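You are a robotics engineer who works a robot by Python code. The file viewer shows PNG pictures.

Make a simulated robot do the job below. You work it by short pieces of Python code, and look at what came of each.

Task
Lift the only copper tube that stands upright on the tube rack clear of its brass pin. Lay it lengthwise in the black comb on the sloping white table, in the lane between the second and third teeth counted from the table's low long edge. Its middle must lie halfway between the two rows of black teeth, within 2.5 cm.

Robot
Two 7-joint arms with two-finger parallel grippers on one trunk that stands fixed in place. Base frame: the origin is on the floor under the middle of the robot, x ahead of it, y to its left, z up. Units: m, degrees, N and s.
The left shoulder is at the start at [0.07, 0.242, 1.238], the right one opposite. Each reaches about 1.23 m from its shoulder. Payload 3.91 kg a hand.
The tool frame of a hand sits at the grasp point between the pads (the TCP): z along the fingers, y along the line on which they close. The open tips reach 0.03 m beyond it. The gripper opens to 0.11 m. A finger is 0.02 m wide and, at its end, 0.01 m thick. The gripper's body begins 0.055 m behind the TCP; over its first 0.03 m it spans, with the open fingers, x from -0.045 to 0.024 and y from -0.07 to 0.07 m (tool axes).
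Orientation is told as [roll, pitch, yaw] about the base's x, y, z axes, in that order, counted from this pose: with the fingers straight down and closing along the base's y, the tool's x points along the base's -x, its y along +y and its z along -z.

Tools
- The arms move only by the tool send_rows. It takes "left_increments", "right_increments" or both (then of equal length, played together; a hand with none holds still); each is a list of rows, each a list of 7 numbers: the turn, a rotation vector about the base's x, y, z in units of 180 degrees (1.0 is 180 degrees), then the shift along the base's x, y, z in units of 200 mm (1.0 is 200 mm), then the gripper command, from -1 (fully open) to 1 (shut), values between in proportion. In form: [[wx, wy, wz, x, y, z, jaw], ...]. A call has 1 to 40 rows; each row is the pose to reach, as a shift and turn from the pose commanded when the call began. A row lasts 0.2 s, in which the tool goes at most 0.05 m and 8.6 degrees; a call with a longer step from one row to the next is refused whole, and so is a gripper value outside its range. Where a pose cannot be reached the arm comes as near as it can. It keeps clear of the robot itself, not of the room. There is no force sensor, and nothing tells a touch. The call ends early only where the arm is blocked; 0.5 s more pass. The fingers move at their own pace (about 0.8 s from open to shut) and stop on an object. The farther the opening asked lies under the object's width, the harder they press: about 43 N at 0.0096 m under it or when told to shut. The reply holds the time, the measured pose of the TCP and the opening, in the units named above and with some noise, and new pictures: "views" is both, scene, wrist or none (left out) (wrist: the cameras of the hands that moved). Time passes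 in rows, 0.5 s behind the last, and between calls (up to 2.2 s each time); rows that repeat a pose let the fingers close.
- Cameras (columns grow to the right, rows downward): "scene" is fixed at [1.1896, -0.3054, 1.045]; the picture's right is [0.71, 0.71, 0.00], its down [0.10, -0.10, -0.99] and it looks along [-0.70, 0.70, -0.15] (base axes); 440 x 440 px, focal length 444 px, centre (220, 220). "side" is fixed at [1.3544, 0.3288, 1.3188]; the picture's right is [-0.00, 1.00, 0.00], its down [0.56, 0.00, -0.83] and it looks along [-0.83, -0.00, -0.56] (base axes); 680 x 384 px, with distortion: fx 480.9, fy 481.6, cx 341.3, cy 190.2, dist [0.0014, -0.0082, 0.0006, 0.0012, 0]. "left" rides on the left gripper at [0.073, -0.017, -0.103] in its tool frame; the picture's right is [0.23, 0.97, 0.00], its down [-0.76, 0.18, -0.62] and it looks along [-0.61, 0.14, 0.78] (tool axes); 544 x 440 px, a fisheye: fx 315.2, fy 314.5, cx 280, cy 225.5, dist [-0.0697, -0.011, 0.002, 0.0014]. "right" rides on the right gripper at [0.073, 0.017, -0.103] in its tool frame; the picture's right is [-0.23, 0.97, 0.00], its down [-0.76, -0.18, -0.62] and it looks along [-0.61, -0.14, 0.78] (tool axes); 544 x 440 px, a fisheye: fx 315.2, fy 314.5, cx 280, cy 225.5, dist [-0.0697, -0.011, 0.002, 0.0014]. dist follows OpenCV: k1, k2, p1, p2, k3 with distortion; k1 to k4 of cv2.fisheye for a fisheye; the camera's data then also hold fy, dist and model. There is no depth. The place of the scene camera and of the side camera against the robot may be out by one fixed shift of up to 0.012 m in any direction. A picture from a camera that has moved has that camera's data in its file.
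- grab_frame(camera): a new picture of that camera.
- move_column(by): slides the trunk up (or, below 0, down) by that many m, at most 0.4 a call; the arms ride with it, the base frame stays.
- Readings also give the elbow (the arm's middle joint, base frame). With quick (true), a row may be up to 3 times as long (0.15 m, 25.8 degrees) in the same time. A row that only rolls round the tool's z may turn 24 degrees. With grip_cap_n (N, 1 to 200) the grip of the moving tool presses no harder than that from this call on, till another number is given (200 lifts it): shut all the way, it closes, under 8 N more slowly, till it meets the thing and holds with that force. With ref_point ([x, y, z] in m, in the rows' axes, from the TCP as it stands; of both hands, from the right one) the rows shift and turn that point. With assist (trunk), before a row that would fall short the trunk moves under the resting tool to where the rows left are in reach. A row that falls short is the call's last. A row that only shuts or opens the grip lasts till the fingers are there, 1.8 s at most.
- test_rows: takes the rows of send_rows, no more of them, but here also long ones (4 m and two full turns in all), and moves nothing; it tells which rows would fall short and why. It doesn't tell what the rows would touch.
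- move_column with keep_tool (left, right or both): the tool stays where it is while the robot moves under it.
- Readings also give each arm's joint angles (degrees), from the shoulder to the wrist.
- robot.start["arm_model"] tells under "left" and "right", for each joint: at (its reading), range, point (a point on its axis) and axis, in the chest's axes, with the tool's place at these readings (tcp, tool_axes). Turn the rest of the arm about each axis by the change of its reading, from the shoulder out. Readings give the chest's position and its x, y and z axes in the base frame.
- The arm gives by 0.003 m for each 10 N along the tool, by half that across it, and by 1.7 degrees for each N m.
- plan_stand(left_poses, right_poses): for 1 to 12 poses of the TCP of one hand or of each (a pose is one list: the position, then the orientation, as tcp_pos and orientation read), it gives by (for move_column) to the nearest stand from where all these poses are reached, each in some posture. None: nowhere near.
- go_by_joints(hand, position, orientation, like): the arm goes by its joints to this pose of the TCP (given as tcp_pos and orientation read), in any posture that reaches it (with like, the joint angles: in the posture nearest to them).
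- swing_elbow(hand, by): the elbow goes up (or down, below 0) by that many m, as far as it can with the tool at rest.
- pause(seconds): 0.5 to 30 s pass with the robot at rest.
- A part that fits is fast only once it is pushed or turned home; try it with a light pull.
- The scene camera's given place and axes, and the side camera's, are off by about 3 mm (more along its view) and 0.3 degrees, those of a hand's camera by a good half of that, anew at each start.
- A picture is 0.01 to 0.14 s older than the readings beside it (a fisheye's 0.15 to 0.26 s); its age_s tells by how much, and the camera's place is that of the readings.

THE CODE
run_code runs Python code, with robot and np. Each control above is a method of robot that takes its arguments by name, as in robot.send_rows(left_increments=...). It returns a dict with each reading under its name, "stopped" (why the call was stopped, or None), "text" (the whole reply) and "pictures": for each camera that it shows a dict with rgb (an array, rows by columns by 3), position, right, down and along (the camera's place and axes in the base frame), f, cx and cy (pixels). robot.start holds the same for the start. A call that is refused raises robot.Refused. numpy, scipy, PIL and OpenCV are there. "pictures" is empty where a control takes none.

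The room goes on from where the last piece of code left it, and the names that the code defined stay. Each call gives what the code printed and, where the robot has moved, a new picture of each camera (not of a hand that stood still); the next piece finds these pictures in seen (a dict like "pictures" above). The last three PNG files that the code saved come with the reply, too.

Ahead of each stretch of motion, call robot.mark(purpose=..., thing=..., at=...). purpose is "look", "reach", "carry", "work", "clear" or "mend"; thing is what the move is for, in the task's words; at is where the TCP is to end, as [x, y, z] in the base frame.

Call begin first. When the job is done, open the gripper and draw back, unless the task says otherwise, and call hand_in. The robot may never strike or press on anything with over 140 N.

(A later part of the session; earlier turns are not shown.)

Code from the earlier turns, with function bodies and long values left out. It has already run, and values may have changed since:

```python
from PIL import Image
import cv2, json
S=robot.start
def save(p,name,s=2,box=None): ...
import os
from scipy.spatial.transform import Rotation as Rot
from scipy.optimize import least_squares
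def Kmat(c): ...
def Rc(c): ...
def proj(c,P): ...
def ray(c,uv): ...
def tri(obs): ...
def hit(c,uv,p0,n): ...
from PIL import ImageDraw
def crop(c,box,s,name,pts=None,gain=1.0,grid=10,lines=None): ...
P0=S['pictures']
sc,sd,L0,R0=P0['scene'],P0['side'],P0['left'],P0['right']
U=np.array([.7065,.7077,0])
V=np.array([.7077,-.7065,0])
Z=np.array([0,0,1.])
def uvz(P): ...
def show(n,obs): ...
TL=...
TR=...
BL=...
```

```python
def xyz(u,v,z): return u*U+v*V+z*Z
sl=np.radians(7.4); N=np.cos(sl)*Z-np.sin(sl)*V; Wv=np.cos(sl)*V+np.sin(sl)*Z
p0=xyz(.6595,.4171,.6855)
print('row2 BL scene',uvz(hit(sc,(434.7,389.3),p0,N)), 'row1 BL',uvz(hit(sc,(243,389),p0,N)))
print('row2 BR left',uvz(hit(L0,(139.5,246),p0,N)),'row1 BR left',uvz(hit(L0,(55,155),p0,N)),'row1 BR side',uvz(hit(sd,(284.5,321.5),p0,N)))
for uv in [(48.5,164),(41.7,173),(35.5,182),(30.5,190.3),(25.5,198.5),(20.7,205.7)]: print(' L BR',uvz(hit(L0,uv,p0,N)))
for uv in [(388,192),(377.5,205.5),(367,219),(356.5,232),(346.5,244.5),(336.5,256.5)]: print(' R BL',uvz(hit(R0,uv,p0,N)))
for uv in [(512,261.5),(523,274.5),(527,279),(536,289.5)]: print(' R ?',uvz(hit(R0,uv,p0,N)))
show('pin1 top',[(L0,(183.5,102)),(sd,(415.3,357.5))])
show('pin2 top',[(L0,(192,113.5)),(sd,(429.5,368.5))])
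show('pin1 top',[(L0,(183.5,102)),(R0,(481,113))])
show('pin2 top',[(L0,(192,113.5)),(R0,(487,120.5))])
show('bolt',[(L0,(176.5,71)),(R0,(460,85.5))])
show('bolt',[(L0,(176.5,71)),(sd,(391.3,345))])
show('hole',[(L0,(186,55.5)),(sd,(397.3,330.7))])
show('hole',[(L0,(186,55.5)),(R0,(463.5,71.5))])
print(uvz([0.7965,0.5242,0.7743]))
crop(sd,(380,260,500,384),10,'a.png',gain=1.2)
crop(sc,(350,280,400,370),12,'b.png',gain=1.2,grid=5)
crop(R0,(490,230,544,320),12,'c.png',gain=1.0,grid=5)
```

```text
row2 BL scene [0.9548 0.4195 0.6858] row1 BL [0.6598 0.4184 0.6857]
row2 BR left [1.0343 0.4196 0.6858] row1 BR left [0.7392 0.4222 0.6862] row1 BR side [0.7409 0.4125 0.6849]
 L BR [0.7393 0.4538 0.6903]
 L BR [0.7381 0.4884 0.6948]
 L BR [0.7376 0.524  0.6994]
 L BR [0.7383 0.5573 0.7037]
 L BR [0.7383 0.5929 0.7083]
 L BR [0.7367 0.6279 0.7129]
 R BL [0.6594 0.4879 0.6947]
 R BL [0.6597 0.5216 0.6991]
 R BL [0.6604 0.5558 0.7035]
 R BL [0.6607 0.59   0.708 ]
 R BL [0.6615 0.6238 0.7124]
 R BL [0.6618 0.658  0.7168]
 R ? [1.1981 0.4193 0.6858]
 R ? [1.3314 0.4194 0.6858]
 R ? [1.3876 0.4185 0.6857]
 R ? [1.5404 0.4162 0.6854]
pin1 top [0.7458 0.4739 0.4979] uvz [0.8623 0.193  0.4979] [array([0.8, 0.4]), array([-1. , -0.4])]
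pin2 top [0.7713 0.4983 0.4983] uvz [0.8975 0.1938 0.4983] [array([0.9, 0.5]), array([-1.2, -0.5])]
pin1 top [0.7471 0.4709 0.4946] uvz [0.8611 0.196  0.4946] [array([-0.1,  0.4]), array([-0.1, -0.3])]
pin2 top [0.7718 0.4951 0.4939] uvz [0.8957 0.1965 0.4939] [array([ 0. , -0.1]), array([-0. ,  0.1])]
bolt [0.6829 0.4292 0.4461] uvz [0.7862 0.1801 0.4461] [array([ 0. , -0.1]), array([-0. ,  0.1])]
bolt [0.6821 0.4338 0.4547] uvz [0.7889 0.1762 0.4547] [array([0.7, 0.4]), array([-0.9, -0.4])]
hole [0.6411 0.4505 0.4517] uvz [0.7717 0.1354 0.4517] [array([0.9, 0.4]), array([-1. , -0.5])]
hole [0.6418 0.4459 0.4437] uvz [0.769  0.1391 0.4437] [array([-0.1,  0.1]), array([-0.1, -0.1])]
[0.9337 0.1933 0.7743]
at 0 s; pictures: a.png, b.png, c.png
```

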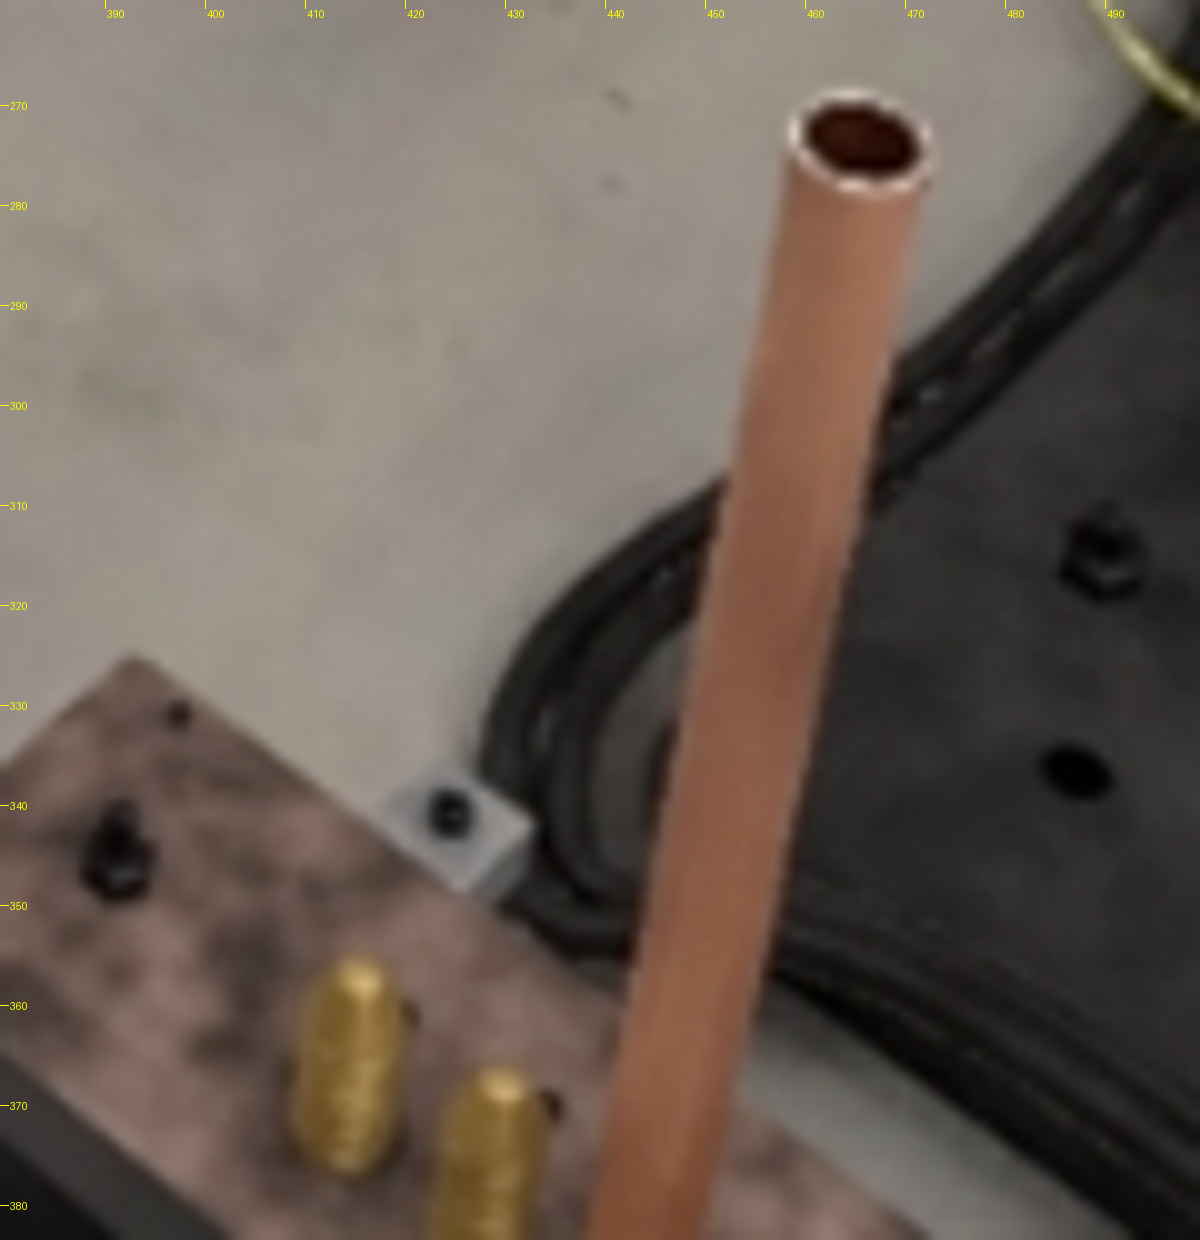

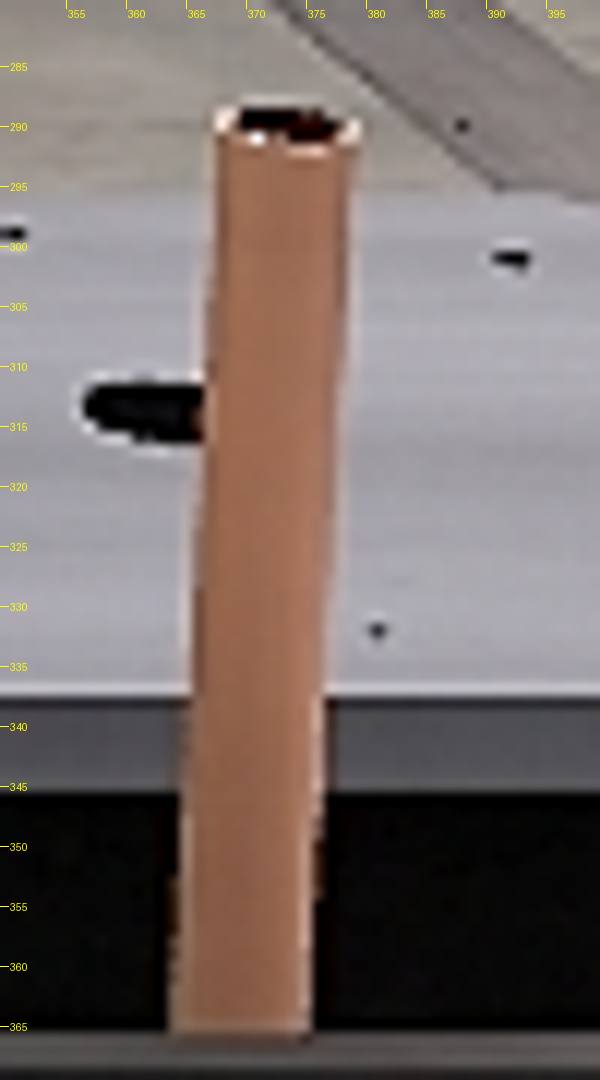

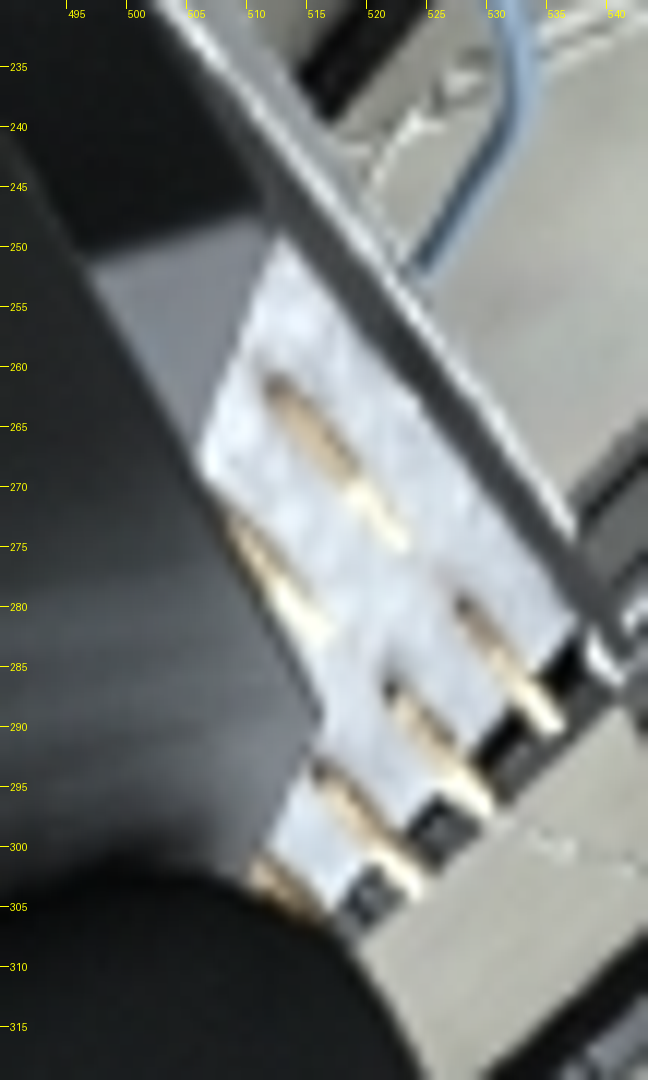

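```python
RB=np.diag([-1.,1,-1])
def ori2R(o): return Rot.from_euler('xyz',o,degrees=True).as_matrix()@RB
def R2ori(R): return Rot.from_matrix(R@RB.T).as_euler('xyz',degrees=True)
def tips(pos,R,op,zz=0.03):
    Ls=[]
    for s in (-1,1):
        a,b=s*op/2,s*(op/2+.01)
        Ls.append([pos+R@np.array(q) for q in [(-.01,a,zz),(.01,a,zz),(.01,b,zz),(-.01,b,zz),(-.01,a,zz)]])
    return Ls
lp,lR=np.array(S['left_tcp_pos']),ori2R(S['left_orientation'])
rp,rR=np.array(S['right_tcp_pos']),ori2R(S['right_orientation'])
T=tips(lp,lR,.1098)+tips(rp,rR,.1101)
crop(sc,(295,110,360,170),14,'a.png',lines=T,grid=5)
crop(sd,(495,0,620,80),10,'b.png',lines=T,grid=5)
crop(sd,(75,0,200,70),10,'c.png',lines=T,grid=5)
print('post',hit(sd,(372,238),[0,0,0],Z), hit(sc,(97,437),[0,0,0],Z))
print('rpost',hit(R0,(218,73),[0,0,0],Z))
print('table leg',uvz(hit(R0,(315,60),[0,0,0],Z)))
show('plate corner',[(sd,(607,265)),(sc,(320,339))])
```

```text
post [-0.2156  0.4561  0.    ] [-0.2084  0.4427  0.    ]
rpost [ 0.6161 -0.2825  0.    ]
table leg [0.5176 0.4047 0.    ]
plate corner [0.3193 1.1006 0.3465] uvz [ 1.0045 -0.5517  0.3465] [array([0.2, 0.6]), array([-0.3, -0.4])]
at 0 s; pictures: a.png, b.png, c.png
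```

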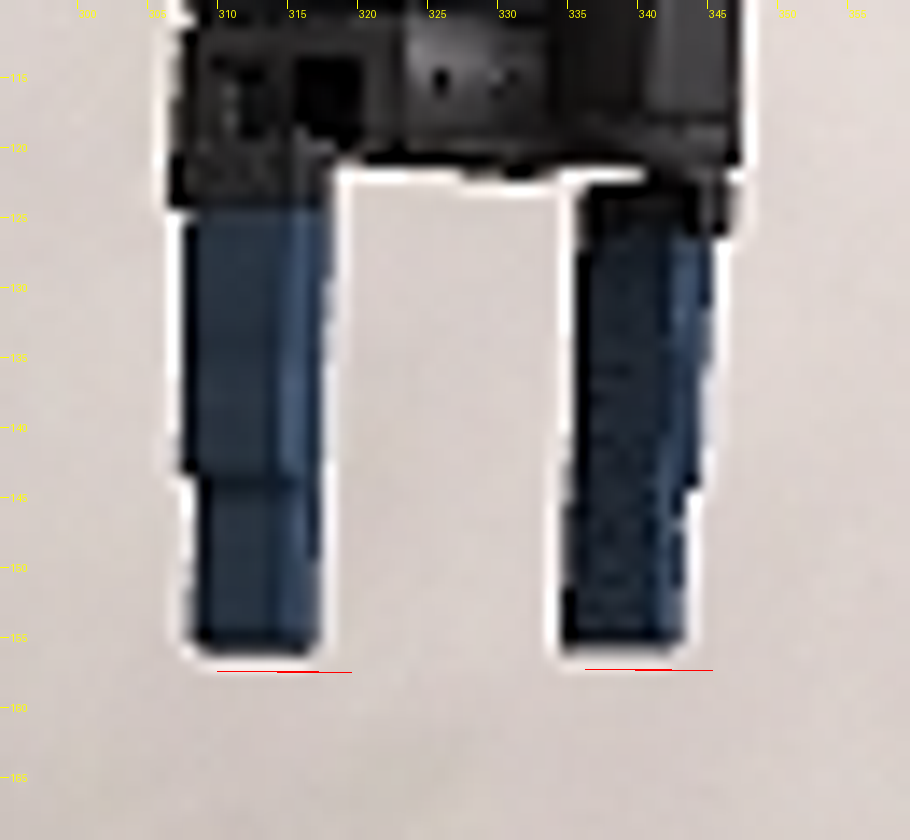

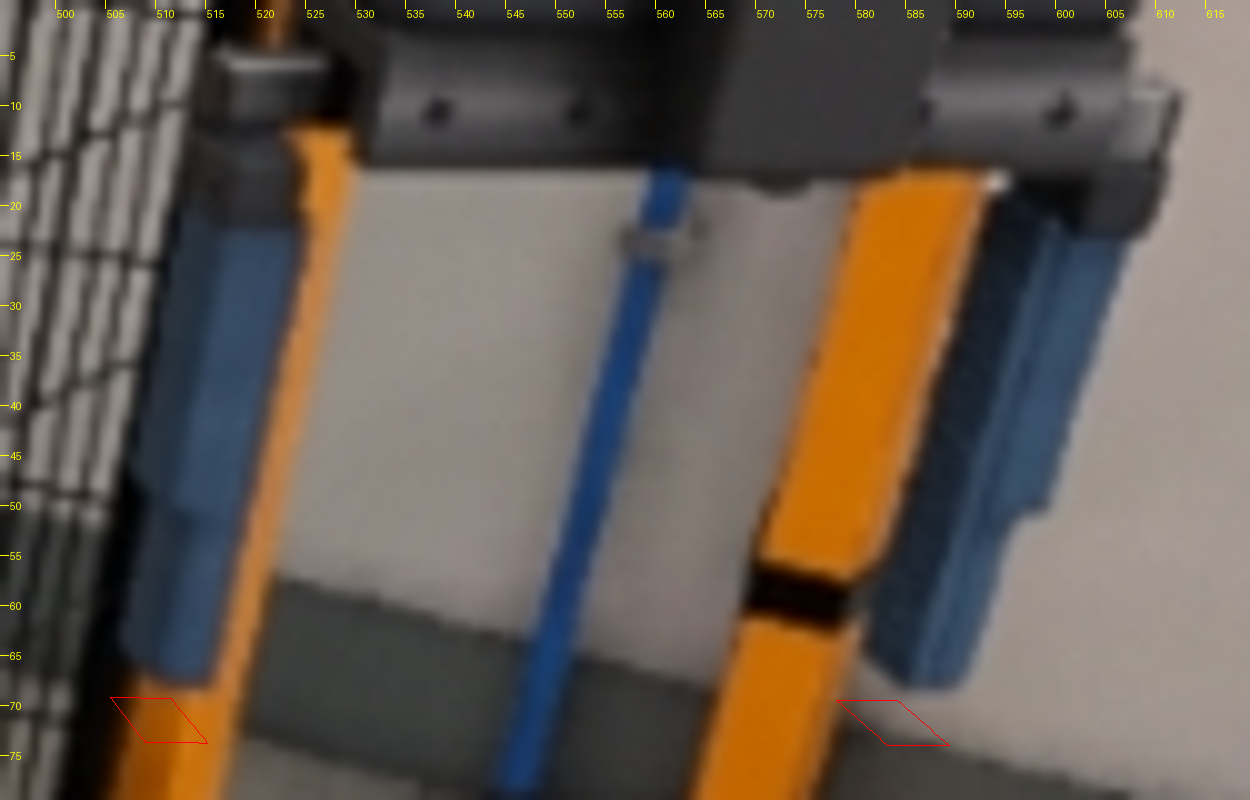

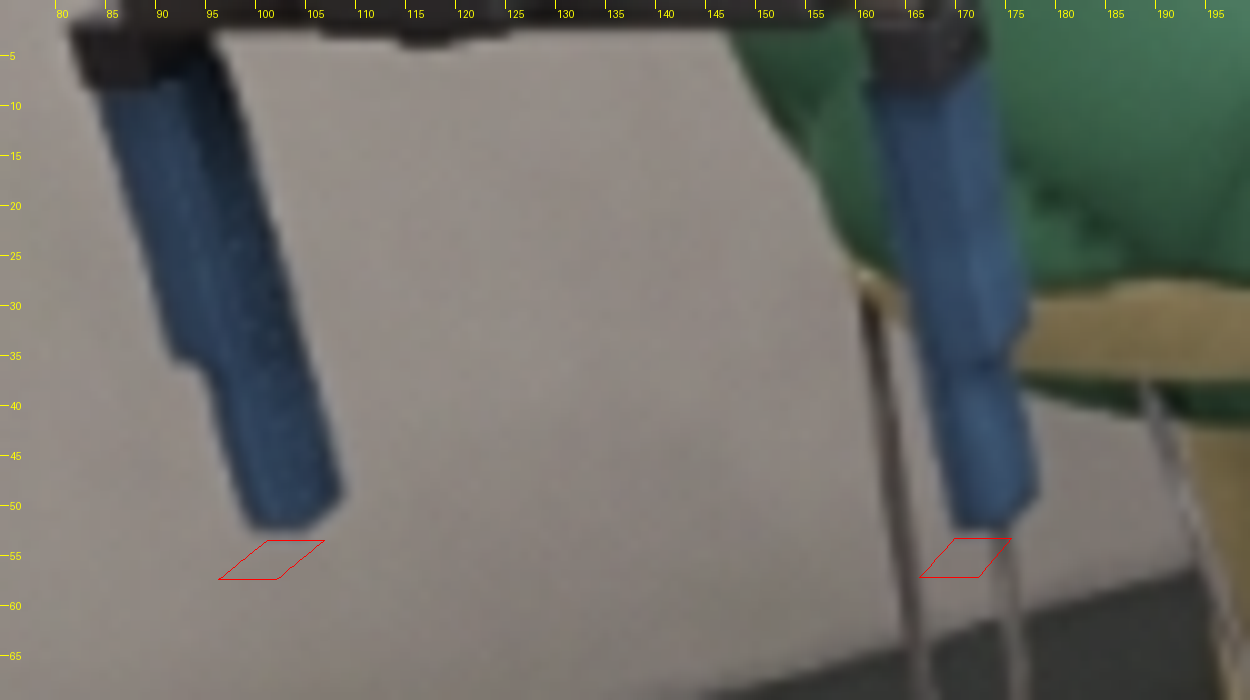

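```python
crop(L0,(110,115,210,215),10,'a.png',lines=tips(lp,lR,.1098),grid=5,gain=1.4)
crop(L0,(360,165,460,265),10,'b.png',lines=tips(lp,lR,.1098),grid=5,gain=1.4)
crop(R0,(120,115,460,235),4,'c.png',lines=tips(rp,rR,.1101),grid=10,gain=1.4)
```

```text
at 0 s; pictures: a.png, b.png, c.png
```

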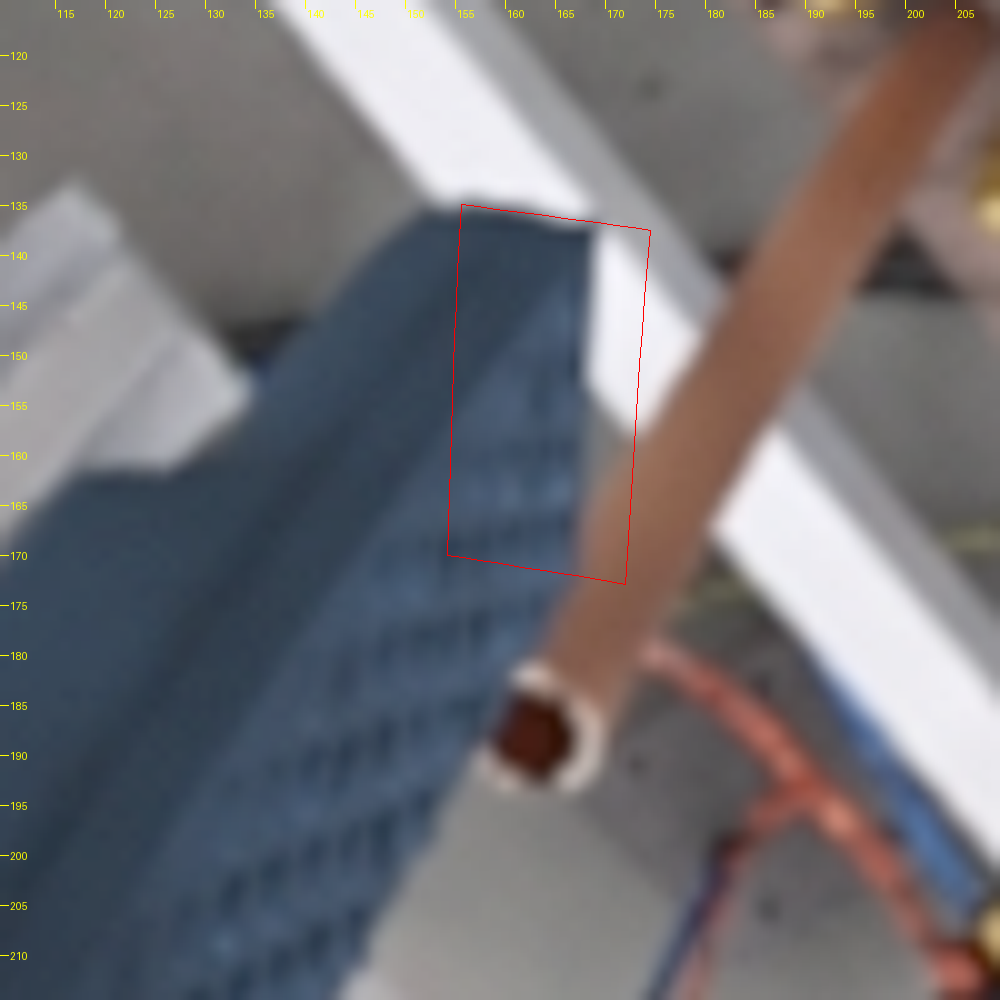

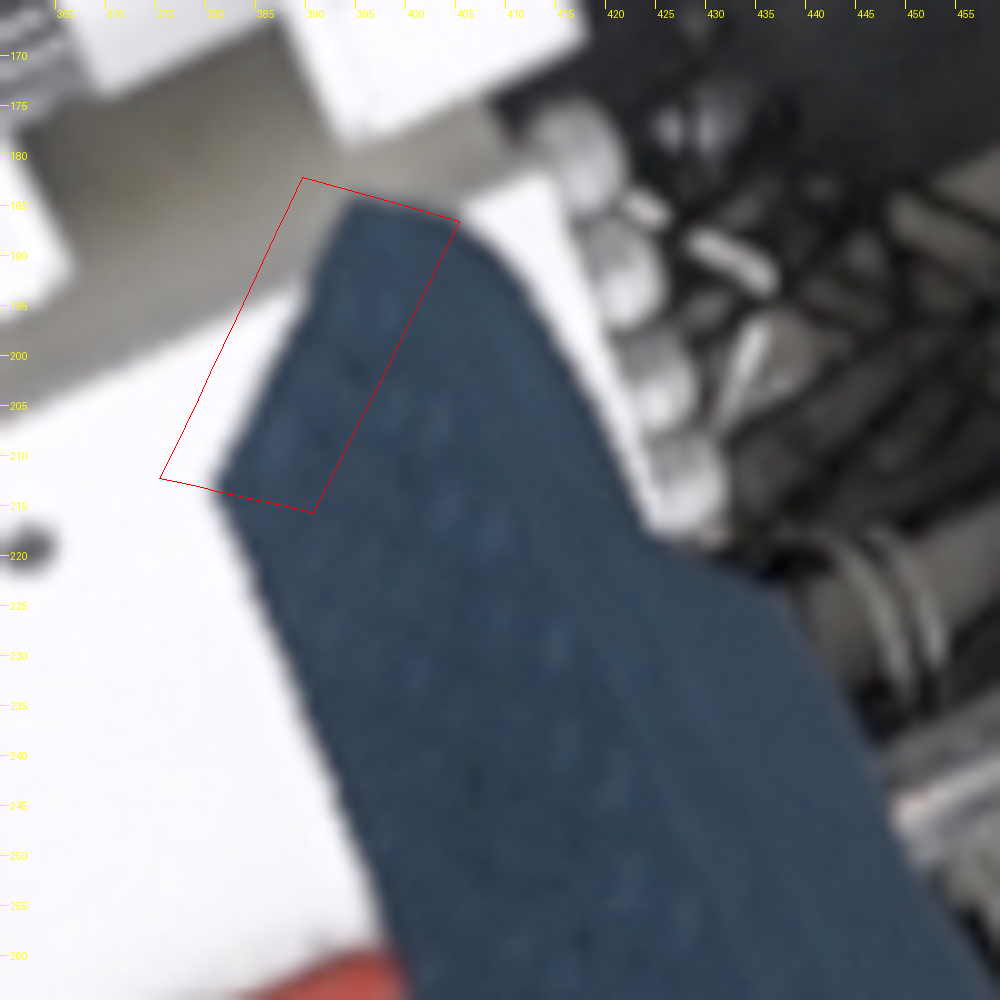

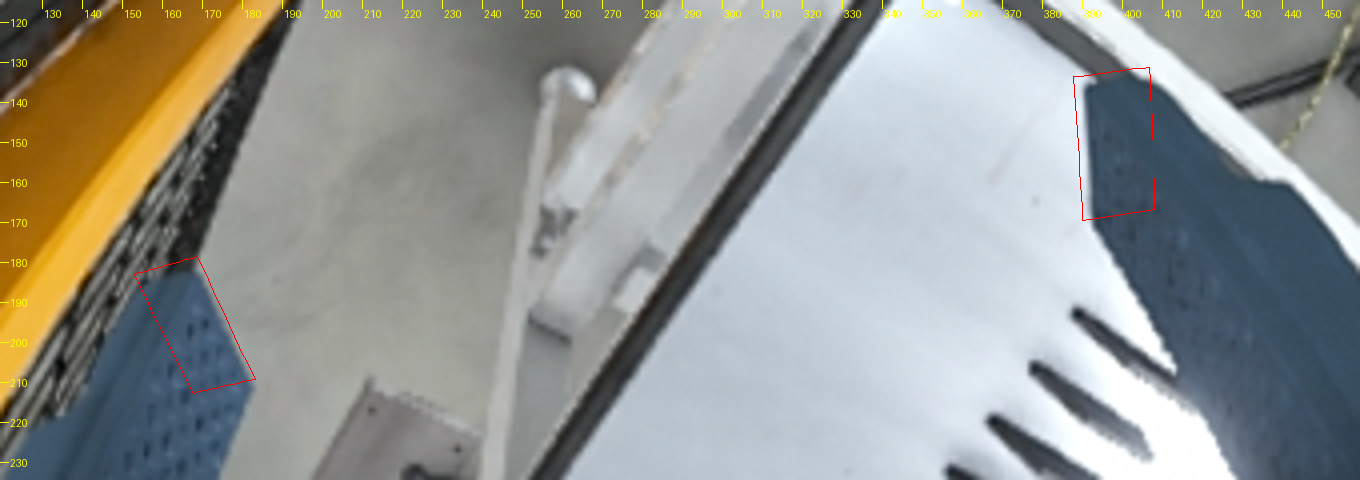

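```python
def adj(c,dp,dr):
    c2=dict(c); Rr=Rot.from_rotvec(dr).as_matrix()
    c2['position']=c['position']+dp
    for k in('right','down','along'): c2[k]=Rr@c[k]
    return c2
def wadj(c,R,dp,dr): return adj(c,R@dp,R@dr)
feats={
 'top':[('sc',(373.4,290.0)),('sd',(465.5,273.6)),('L0',(163.3,187.8))],
 'screw1':[('sd',(218.5,252.3)),('sc',(151.5,383.3)),('R0',(357.5,114))],
 'screw2':[('sd',(331.5,350)),('sc',(355,383.7))],
 'pin1':[('L0',(183.5,102)),('sd',(415.3,357.5)),('R0',(481,113))],
 'pin2':[('L0',(192,113.5)),('sd',(429.5,368.5)),('R0',(487,120.5))],
 'hole':[('L0',(186,55.5)),('sd',(397.3,330.7)),('R0',(463.5,71.5))],
 'hole2':[('L0',(158,78)),('sd',(370.3,355.3)),('R0',(446,94))],
 'sq':[('L0',(229.5,37)),('sd',(424.5,341)),('R0',(465.5,49))],
 'base':[('R0',(485.5,123)),('L0',(205,118.5))],
}
for i,(a,b) in enumerate(TL): feats[f'TL{i+1}']=[('sd',a),('sc',b)]
for i,(a,b) in enumerate(TR): feats[f'TR{i+1}']=[('sd',a),('sc',b)]
for i,(a,b) in enumerate(BL): feats[f'BL{i+1}']=[('sd',a),('sc',b)]
feats['BL3'].append(('R0',(388,192)));feats['BL4'].append(('R0',(377.5,205.5)));feats['BL5'].append(('R0',(367,219)))
feats['BR1']=[('sd',(284,321.8)),('L0',(55,155))]
feats['BR2']=[('sd',(267.5,331.7)),('L0',(48.5,164))]
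feats['BR3']=[('sd',(250,342.3)),('L0',(41.7,173))]
feats['row2BL']=[('sc',(434.7,389.3))]; del feats['row2BL']
# fingertip observations: cam, hand pose key, tool x, side, extra y, uv
poses={'l0':(lp,lR,.1098),'r0':(rp,rR,.1101)}
tipobs=[('sd','l0',0,-1,.005,(511,66.3)),('sd','l0',0,1,.005,(585.5,66.4)),('sd','r0',0,-1,.005,(104.1,50.6)),('sd','r0',0,1,.005,(174.1,50.6)),
('sc','l0',0,-1,.005,(312.8,156.2)),('sc','l0',0,1,.005,(339,155.8)),('sc','r0',0,1,.005,(80,151.7)),
('L0','l0',.01,-1,0,(168.7,137.5)),('L0','l0',.01,1,0,(394.3,184.5)),('L0','l0',-.01,1,0,(380.7,213.3)),
('R0','r0',.01,-1,0,(167.5,182.3)),('R0','r0',-.01,-1,0,(183,211)),('R0','r0',.01,1,0,(391,136.5)),('R0','r0',-.01,1,0,(392.7,171))]
cams={'sc':(sc,'sc',None),'sd':(sd,'sd',None),'L0':(L0,'L','l0'),'R0':(R0,'R','r0')}
def build(x):
    out={}; pk=list(poses); o=29
    PP={}
    for i,k in enumerate(pk):
        p,R,op=poses[k]; d=x[o+6*i:o+6*i+6]
        PP[k]=(p+d[:3],Rot.from_rotvec(d[3:]).as_matrix()@R,op,d)
    for n,(c,t,pkk) in cams.items():
        if t=='sc': out[n]=adj(c,x[0:3]+x[3:6],x[6:9])
        elif t=='sd': out[n]=adj(c,x[0:3]+x[9:12],x[12:15])
        else:
            b=15 if t=='L' else 21
            p,R,op=poses[pkk]; d=PP[pkk][3]
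            c1=wadj(c,R,x[b:b+3],x[b+3:b+6])
            out[n]=adj(c1,d[:3]+np.cross(d[3:],c1['position']-p),d[3:])
    return out,PP
extra=[]
def BA():
    fk=list(feats); npz=29+6*len(poses)
    X0=np.concatenate([np.zeros(npz)]+[tri([(cams[n][0],uv) for n,uv in feats[k]])[0] for k in fk])
    sig=np.r_[[.006]*3,[.003]*3,[np.radians(.25)]*3,[.003]*3,[np.radians(.25)]*3,[.0018]*3,[np.radians(.17)]*3,[.0018]*3,[np.radians(.17)]*3,.003,.001,np.tile([.0005]*3+[np.radians(.12)]*3,len(poses))]
    def res(x):
        C,PP=build(x); r=[x[:npz]/sig]
        Pt={k:x[npz+3*i:npz+3*i+3] for i,k in enumerate(fk)}
        for k in fk:
            for n,uv in feats[k]: r.append((proj(C[n],Pt[k])[0]-uv)/.6)
        for n,pk,tx,s,ey,uv in tipobs:
            p,R,op,_=PP[pk]; r.append((proj(C[n],p+R@np.array([tx,s*(op/2+ey+x[28]),.03+x[27]]))[0]-uv)/.8)
        for f in extra: r.append(np.atleast_1d(f(C,PP,Pt,x)))
        return np.concatenate(r)
    s=least_squares(res,X0,x_scale=np.r_[sig,[.002]*(3*len(fk))],loss='soft_l1',f_scale=2)
    C,PP=build(s.x); Pt={k:s.x[npz+3*i:npz+3*i+3] for i,k in enumerate(fk)}
    cov=np.linalg.inv(s.jac.T@s.jac); sd_=np.sqrt(np.diag(cov))
    print('cost',s.cost,'n',len(s.fun)); print('shift',s.x[:3],'sc',s.x[3:6],np.degrees(s.x[6:9]),'sd',s.x[9:12],np.degrees(s.x[12:15]))
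    print('L',s.x[15:18],np.degrees(s.x[18:21]),'R',s.x[21:24],np.degrees(s.x[24:27]),'tip',s.x[27:29],sd_[27:29])
    for i,k in enumerate(fk): print(k,Pt[k],uvz(Pt[k]),'sd',sd_[npz+3*i:npz+3*i+3],[np.round(proj(C[n],Pt[k])[0]-uv,1).tolist() for n,uv in feats[k]])
    return s.x,C,PP,Pt
xb,C,PP,Pt=BA()
```

```text
cost 20.529729138157037 n 213
shift [ 0.0053 -0.0013 -0.0035] sc [-0.     -0.001  -0.0002] [ 0.0813  0.05   -0.0423] sd [ 0.0012  0.0007 -0.0007] [-0.0974  0.0057  0.1064]
L [-0.0017 -0.0001  0.0023] [-0.1653 -0.0736 -0.0697] R [ 0.0013 -0.     -0.0017] [ 0.0013 -0.0572  0.1304] tip [-0.002   0.0012] [0.0016 0.0004]
top [0.8009 0.5238 0.7705] [0.9365 0.1967 0.7705] sd [0.0012 0.0011 0.002 ] [[-0.1, -0.1], [0.3, 0.2], [-0.2, -0.1]]
screw1 [0.6517 0.082  0.6817] [0.5185 0.4033 0.6817] sd [0.0013 0.0011 0.0021] [[-0.6, 0.2], [0.1, -0.0], [0.4, -0.3]]
screw2 [0.8797 0.3098 0.6817] [0.8408 0.4037 0.6817] sd [0.0016 0.0014 0.0023] [[0.0, 0.4], [-0.3, -0.3]]
pin1 [0.7507 0.4736 0.4907] [0.8655 0.1967 0.4907] sd [0.0017 0.0014 0.0029] [[-0.1, 0.3], [0.2, -0.1], [-0.2, -0.4]]
pin2 [0.7757 0.498  0.4902] [0.9005 0.1971 0.4902] sd [0.0017 0.0014 0.0029] [[0.1, 0.0], [0.0, -0.1], [-0.1, 0.0]]
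hole [0.6443 0.4493 0.4417] [0.7732 0.1386 0.4417] sd [0.0018 0.0015 0.0031] [[0.1, -0.1], [-0.3, 0.1], [0.4, 0.0]]
hole2 [0.7095 0.3854 0.4412] [0.774  0.2298 0.4412] sd [0.0018 0.0015 0.0031] [[0.0, -0.1], [-0.4, 0.2], [0.6, -0.1]]
sq [0.5926 0.5282 0.3407] [0.7925 0.0462 0.3407] sd [0.0021 0.0017 0.0038] [[-0.2, -0.4], [0.1, 0.2], [0.2, 0.2]]
base [0.8003 0.5234 0.4484] [0.9358 0.1966 0.4484] sd [0.0025 0.0018 0.0044] [[0.0, -0.5], [-0.1, 0.4]]
TL1 [0.7789 0.1915 0.7148] [0.6858 0.4159 0.7148] sd [0.0016 0.0013 0.0022] [[0.0, 0.1], [-0.0, -0.1]]
TL2 [0.8034 0.1662 0.7199] [0.6852 0.4511 0.7199] sd [0.0016 0.0013 0.0022] [[-0.0, -0.3], [0.2, 0.2]]
TL3 [0.8274 0.1426 0.7245] [0.6855 0.4848 0.7245] sd [0.0016 0.0013 0.0021] [[-0.0, -0.1], [0.1, 0.1]]
TL4 [0.851  0.1188 0.7285] [0.6853 0.5183 0.7285] sd [0.0015 0.0013 0.0021] [[-0.0, -0.1], [0.1, 0.1]]
TL5 [0.8752 0.0945 0.7325] [0.6852 0.5526 0.7325] sd [0.0015 0.0013 0.0021] [[-0.0, -0.2], [0.1, 0.1]]
TL6 [0.8994 0.0708 0.7376] [0.6855 0.5865 0.7376] sd [0.0015 0.0013 0.0021] [[-0.0, -0.1], [0.0, 0.0]]
TL7 [0.9233 0.0466 0.7415] [0.6853 0.6205 0.7415] sd [0.0015 0.0013 0.0021] [[0.0, 0.1], [-0.1, -0.1]]
TR1 [0.8162 0.227  0.7151] [0.7373 0.4172 0.7151] sd [0.0016 0.0013 0.0022] [[0.0, 0.2], [-0.1, -0.1]]
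TR2 [0.84   0.202  0.7204] [0.7364 0.4518 0.7204] sd [0.0016 0.0013 0.0022] [[-0.0, -0.2], [0.1, 0.2]]
TR3 [0.8644 0.1779 0.7253] [0.7366 0.486  0.7253] sd [0.0015 0.0013 0.0021] [[0.0, 0.1], [-0.0, -0.1]]
TR4 [0.8881 0.1543 0.7295] [0.7367 0.5195 0.7295] sd [0.0015 0.0013 0.0021] [[0.0, 0.2], [-0.1, -0.1]]
TR5 [0.9121 0.1298 0.7336] [0.7362 0.5538 0.7336] sd [0.0015 0.0013 0.0021] [[0.0, 0.3], [-0.2, -0.2]]
TR6 [0.9366 0.106  0.7387] [0.7367 0.588  0.7387] sd [0.0015 0.0014 0.0021] [[0.0, 0.1], [-0.1, -0.1]]
TR7 [0.9604 0.0826 0.7422] [0.737  0.6213 0.7422] sd [0.0015 0.0014 0.0021] [[0.0, 0.4], [-0.2, -0.2]]
BL1 [0.7682 0.1694 0.6834] [0.6626 0.424  0.6834] sd [0.0017 0.0013 0.0022] [[-0.0, -0.2], [0.1, 0.1]]
BL2 [0.7923 0.146  0.6874] [0.6631 0.4575 0.6874] sd [0.0016 0.0013 0.0022] [[-0.0, -0.3], [0.2, 0.2]]
BL3 [0.8158 0.1217 0.6913] [0.6625 0.4914 0.6913] sd [0.0014 0.0012 0.0021] [[0.5, -0.2], [-0.1, 0.2], [-0.3, 0.4]]
BL4 [0.8403 0.0975 0.6954] [0.6627 0.5258 0.6954] sd [0.0014 0.0012 0.0021] [[0.6, -0.3], [-0.0, 0.2], [-0.5, 0.5]]
BL5 [0.8647 0.0735 0.7   ] [0.6629 0.56   0.7   ] sd [0.0014 0.0012 0.0021] [[0.4, -0.5], [0.2, 0.2], [-0.5, 0.3]]
BR1 [0.8243 0.2294 0.6834] [0.7447 0.4213 0.6834] sd [0.0017 0.0014 0.0025] [[-0.2, -0.2], [0.4, 0.1]]
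BR2 [0.8474 0.2054 0.6863] [0.7441 0.4546 0.6863] sd [0.0017 0.0014 0.0025] [[-0.1, -0.1], [0.2, 0.0]]
BR3 [0.8713 0.1811 0.6905] [0.7438 0.4887 0.6905] sd [0.0017 0.0015 0.0026] [[-0.2, -0.2], [0.5, 0.1]]
at 0 s; pictures: none, as the robot has not moved
```

```python
from scipy.interpolate import CubicSpline
from scipy.spatial.transform import Slerp, RotationSpline
def frame(z,y):
    z=z/np.linalg.norm(z); y=y-z*(y@z); y/=np.linalg.norm(y); return np.c_[np.cross(y,z),y,z]
Rg=frame(U,-V); print(Rg,R2ori(Rg))
Rp=frame(-N,-Wv); print(Rp,R2ori(Rp))
tube=np.array([.8007,.5236,.612]); ZT=.021
pg=tube-ZT*U
cmd=[lp.copy(),lR.copy()]
def jaw(op): return float(np.clip(1-2*op/.11,-1,1))
def torows(ps,Rs,js,base=None):
    b=base or cmd
    return [list(map(float,np.r_[Rot.from_matrix(R@b[1].T).as_rotvec()/np.pi,(p-b[0])/.2,j])) for p,R,j in zip(ps,Rs,js)]
def ease(n):
    t=np.arange(1,n+1)/n; return t-np.sin(2*np.pi*t)/(2*np.pi)*0.85
def bez(Ps,s):
    from math import comb
    n=len(Ps)-1; return sum(comb(n,i)*np.outer((1-s)**(n-i)*s**i,np.ones(3))*np.array(P) for i,P in enumerate(Ps))
def slerp(Ra,Rb,s): return Slerp([0,1],Rot.from_matrix([Ra,Rb]))(np.clip(s,0,1)).as_matrix()
def steps(ps,Rs,base=None):
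    b=base or cmd
    P=np.vstack([b[0],ps]); RR=Rot.from_matrix(np.concatenate([[b[1]],Rs]))
    return np.linalg.norm(np.diff(P,axis=0),axis=1).max(),np.degrees((RR[1:]*RR[:-1].inv()).magnitude()).max()
pre=pg-.06*U
n=26; s=ease(n)
ps=bez([lp,lp+np.array([0.02,-.06,-.15]),pre-.07*U+.07*Z,pre],s); Rs=slerp(lR,Rg,s); js=-1+(jaw(.07)+1)*s
print(steps(ps,Rs)); print(np.array([uvz(p) for p in ps])[::3])
rows1=torows(ps,Rs,js)
pp=xyz(.85,.4705,.701)+ZT*N
more=[(pg,Rg),(pg+.08*Z,Rg),(pg+.3*Z,Rg),(xyz(.88,.33,.92),slerp(Rg,Rp,np.array([.6]))[0]),(pp+.12*N,Rp),(pp,Rp)]
rowsT=rows1+torows([m[0] for m in more],[m[1] for m in more],[1]*len(more))
r=robot.test_rows(left_increments=rowsT); print(r['text'])
r=robot.test_rows(left_increments=rows1); print(r)
```

```text
solution.py:74: UserWarning: Gimbal lock detected. Setting third angle to zero since it is not possible to uniquely determine all angles.
[[ 0.     -0.7077  0.7065]
 [ 0.      0.7065  0.7077]
 [-1.     -0.      0.    ]] [ 45.0486 -90.       0.    ]
[[-0.7065 -0.7018  0.0911]
 [-0.7077  0.7006 -0.091 ]
 [ 0.     -0.1288 -0.9917]] [-7.3999  0.     45.0486]
(np.float64(0.04410532911969693), np.float64(6.991378505249827))
[[ 0.8903 -0.0449  1.0625]
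 [ 0.887  -0.038   1.0456]
 [ 0.8772 -0.0167  1.0005]
 [ 0.858   0.0298  0.9171]
 [ 0.8362  0.0966  0.8086]
 [ 0.8267  0.1563  0.7102]
 [ 0.8345  0.1873  0.6486]
 [ 0.8471  0.1957  0.6218]
 [ 0.854   0.1967  0.6133]]
every row is in reach
{'stopped': None, 'text': 'every row is in reach', 'every row is in reach': '', 'pictures': {}}
at 0 s; pictures: scene, side
```

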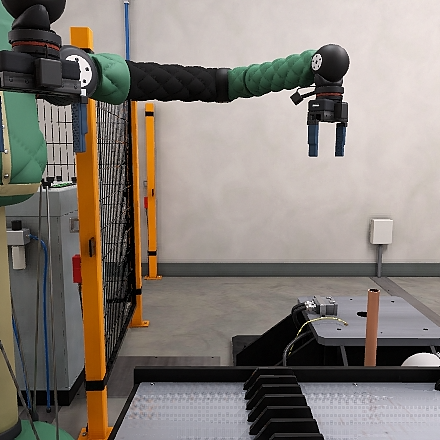

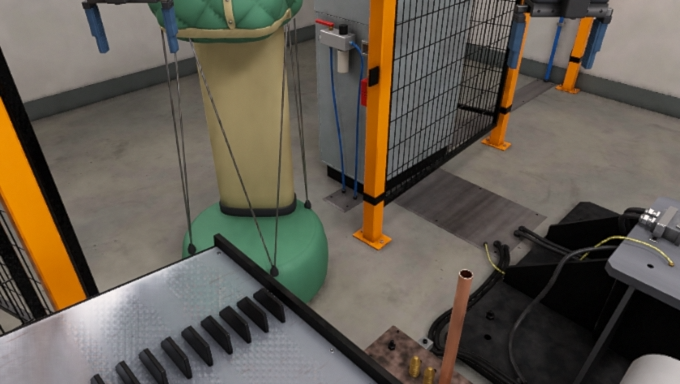

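```python
def go(ps,Rs,js,views='both',**kw):
    global last
    st=steps(np.array(ps),np.array(Rs)); assert st[0]<.05 and st[1]<8.6,st
    r=robot.send_rows(left_increments=torows(ps,Rs,js),views=views,**kw)
    cmd[0]=np.array(ps[-1]).copy(); cmd[1]=np.array(Rs[-1]).copy()
    print(r['text']); last=r
    p=np.array(r['left_tcp_pos']); R=ori2R(r['left_orientation'])
    print('uvz',uvz(p),'err',uvz(p-cmd[0]),'rot err uvz',uvz(np.degrees(Rot.from_matrix(R@cmd[1].T).as_rotvec())))
    return r
robot.mark(purpose='reach',thing='upright copper tube',at=[float(a) for a in pg])
r1=go(ps,Rs,js)
```

```text
time: 6.5
left_tcp_pos: [0.7398, 0.4643, 0.6137]
left_orientation: [-177.1, -89.5, -138.0]
left_opening: 0.0701
left_joint angles: [8.6, 33.4, -35.6, 84.3, -62.6, -72.4, 107.2]
left_elbow: [0.1714, 0.524, 0.7864]
right_tcp_pos: [0.5414, -0.0263, 1.0732]
right_orientation: [0.0, 0.2, 0.0]
right_opening: 0.1101
right_joint angles: [133.0, 22.2, -131.4, 129.6, 112.3, -51.2, 84.7]
right_elbow: [0.4616, -0.4206, 1.5695]
left joints allow a turn about the tool's z of: [300.0, -70.0]
trunk travel left (down, up): [-0.683, 0.257]
chest position: [0.0087, 0.001, 1.2377]
chest axes: [[1.0, 0.0, -0.0074], [0.0, 1.0, -0.0016], [0.0074, 0.0016, 1.0]]
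uvz [0.8513 0.1955 0.6137] err [-0.004  -0.0012  0.0017] rot err uvz [-0.0259  0.4993 -0.1486]
at 7 s; pictures: scene, left, side
```

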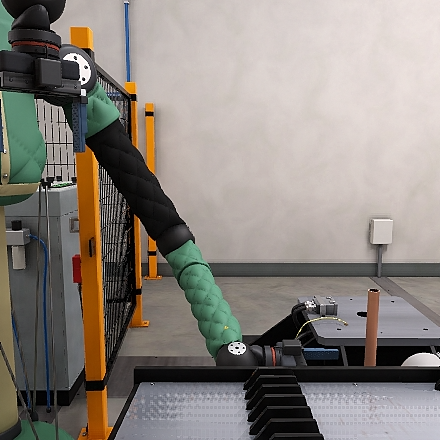

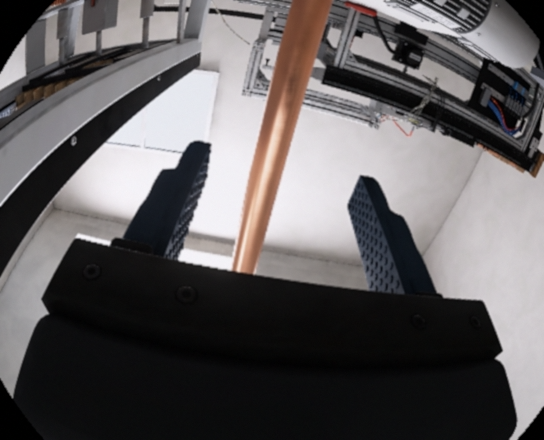

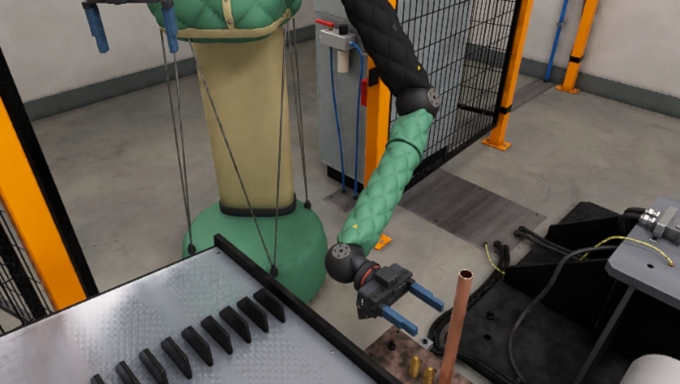

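```python
g=robot.grab_frame(camera='left'); print(g['text'], g.keys())
L1=g['pictures']['left']; sd1=seen['side']; sc1=seen['scene']
print({k:v for k,v in L1.items() if k!='rgb'})
print({k:v for k,v in seen['left'].items() if k!='rgb'})
# camera mount in tool frame from start data
camR=lR.T@Rc(L0).T; camp=lR.T@(L0['position']-lp); print(camp,camR.T)
def toolpose(c):
    R=Rc(c).T@camR.T; u,_,vt=np.linalg.svd(R); R=u@vt; return c['position']-R@camp,R
p1,R1=toolpose(L1); print(uvz(p1),uvz(p1-cmd[0]),uvz(np.degrees(Rot.from_matrix(R1@Rg.T).as_rotvec())))
def cal(c,kind,R=None):
    if kind=='sc': return adj(c,xb[0:3]+xb[3:6],xb[6:9])
    if kind=='sd': return adj(c,xb[0:3]+xb[9:12],xb[12:15])
    b=15 if kind=='L' else 21
    if R is None: R=toolpose(c)[1]
    return wadj(c,R,xb[b:b+3],xb[b+3:b+6])
tl=[[xyz(.9362,.1967+s*.011,.44),xyz(.9362,.1967+s*.011,.7705)] for s in(-1,1)]
crop(cal(L1,'L'),(150,0,450,300),4,'a.png',lines=tl+tips(p1,R1,.0701+.0024,.028))
crop(cal(sd1,'sd'),(350,255,490,384),9,'b.png',lines=tips(p1,R1,.0701+.0024,.028),gain=1.4,grid=5)
crop(cal(sc1,'sc'),(270,325,390,375),12,'c.png',lines=tips(p1,R1,.0701+.0024,.028),gain=1.4,grid=5)
```

```text
taken dict_keys(['stopped', 'text', 'taken', 'pictures'])
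{'position': array([0.6779, 0.3814, 0.5397]), 'right': array([-0.6861,  0.6911, -0.2273]), 'down': array([-0.5713, -0.3184,  0.7564]), 'along': array([0.4505, 0.6489, 0.6133]), 'f': 315.2, 'cx': 280.0, 'cy': 225.5, 'fy': 314.5, 'dist': array([-0.0697, -0.011 ,  0.002 ,  0.0014]), 'model': 'fisheye', 'age_s': 0.223}
{'position': array([0.6779, 0.3814, 0.5397]), 'right': array([-0.6861,  0.6911, -0.2273]), 'down': array([-0.5713, -0.3184,  0.7564]), 'along': array([0.4505, 0.6489, 0.6133]), 'f': 315.2, 'cx': 280.0, 'cy': 225.5, 'fy': 314.5, 'dist': array([-0.0697, -0.011 ,  0.002 ,  0.0014]), 'model': 'fisheye', 'age_s': 0.223}
[ 0.0734 -0.0181 -0.1041] [[ 0.2271  0.9739  0.0004]
 [-0.7609  0.1778 -0.624 ]
 [-0.6078  0.1414  0.7813]]
[0.8524 0.1924 0.6138] [-0.0028 -0.0043  0.0018] [-0.0108  0.4037 -0.1389]
at 7 s; pictures: a.png, b.png, c.png
```

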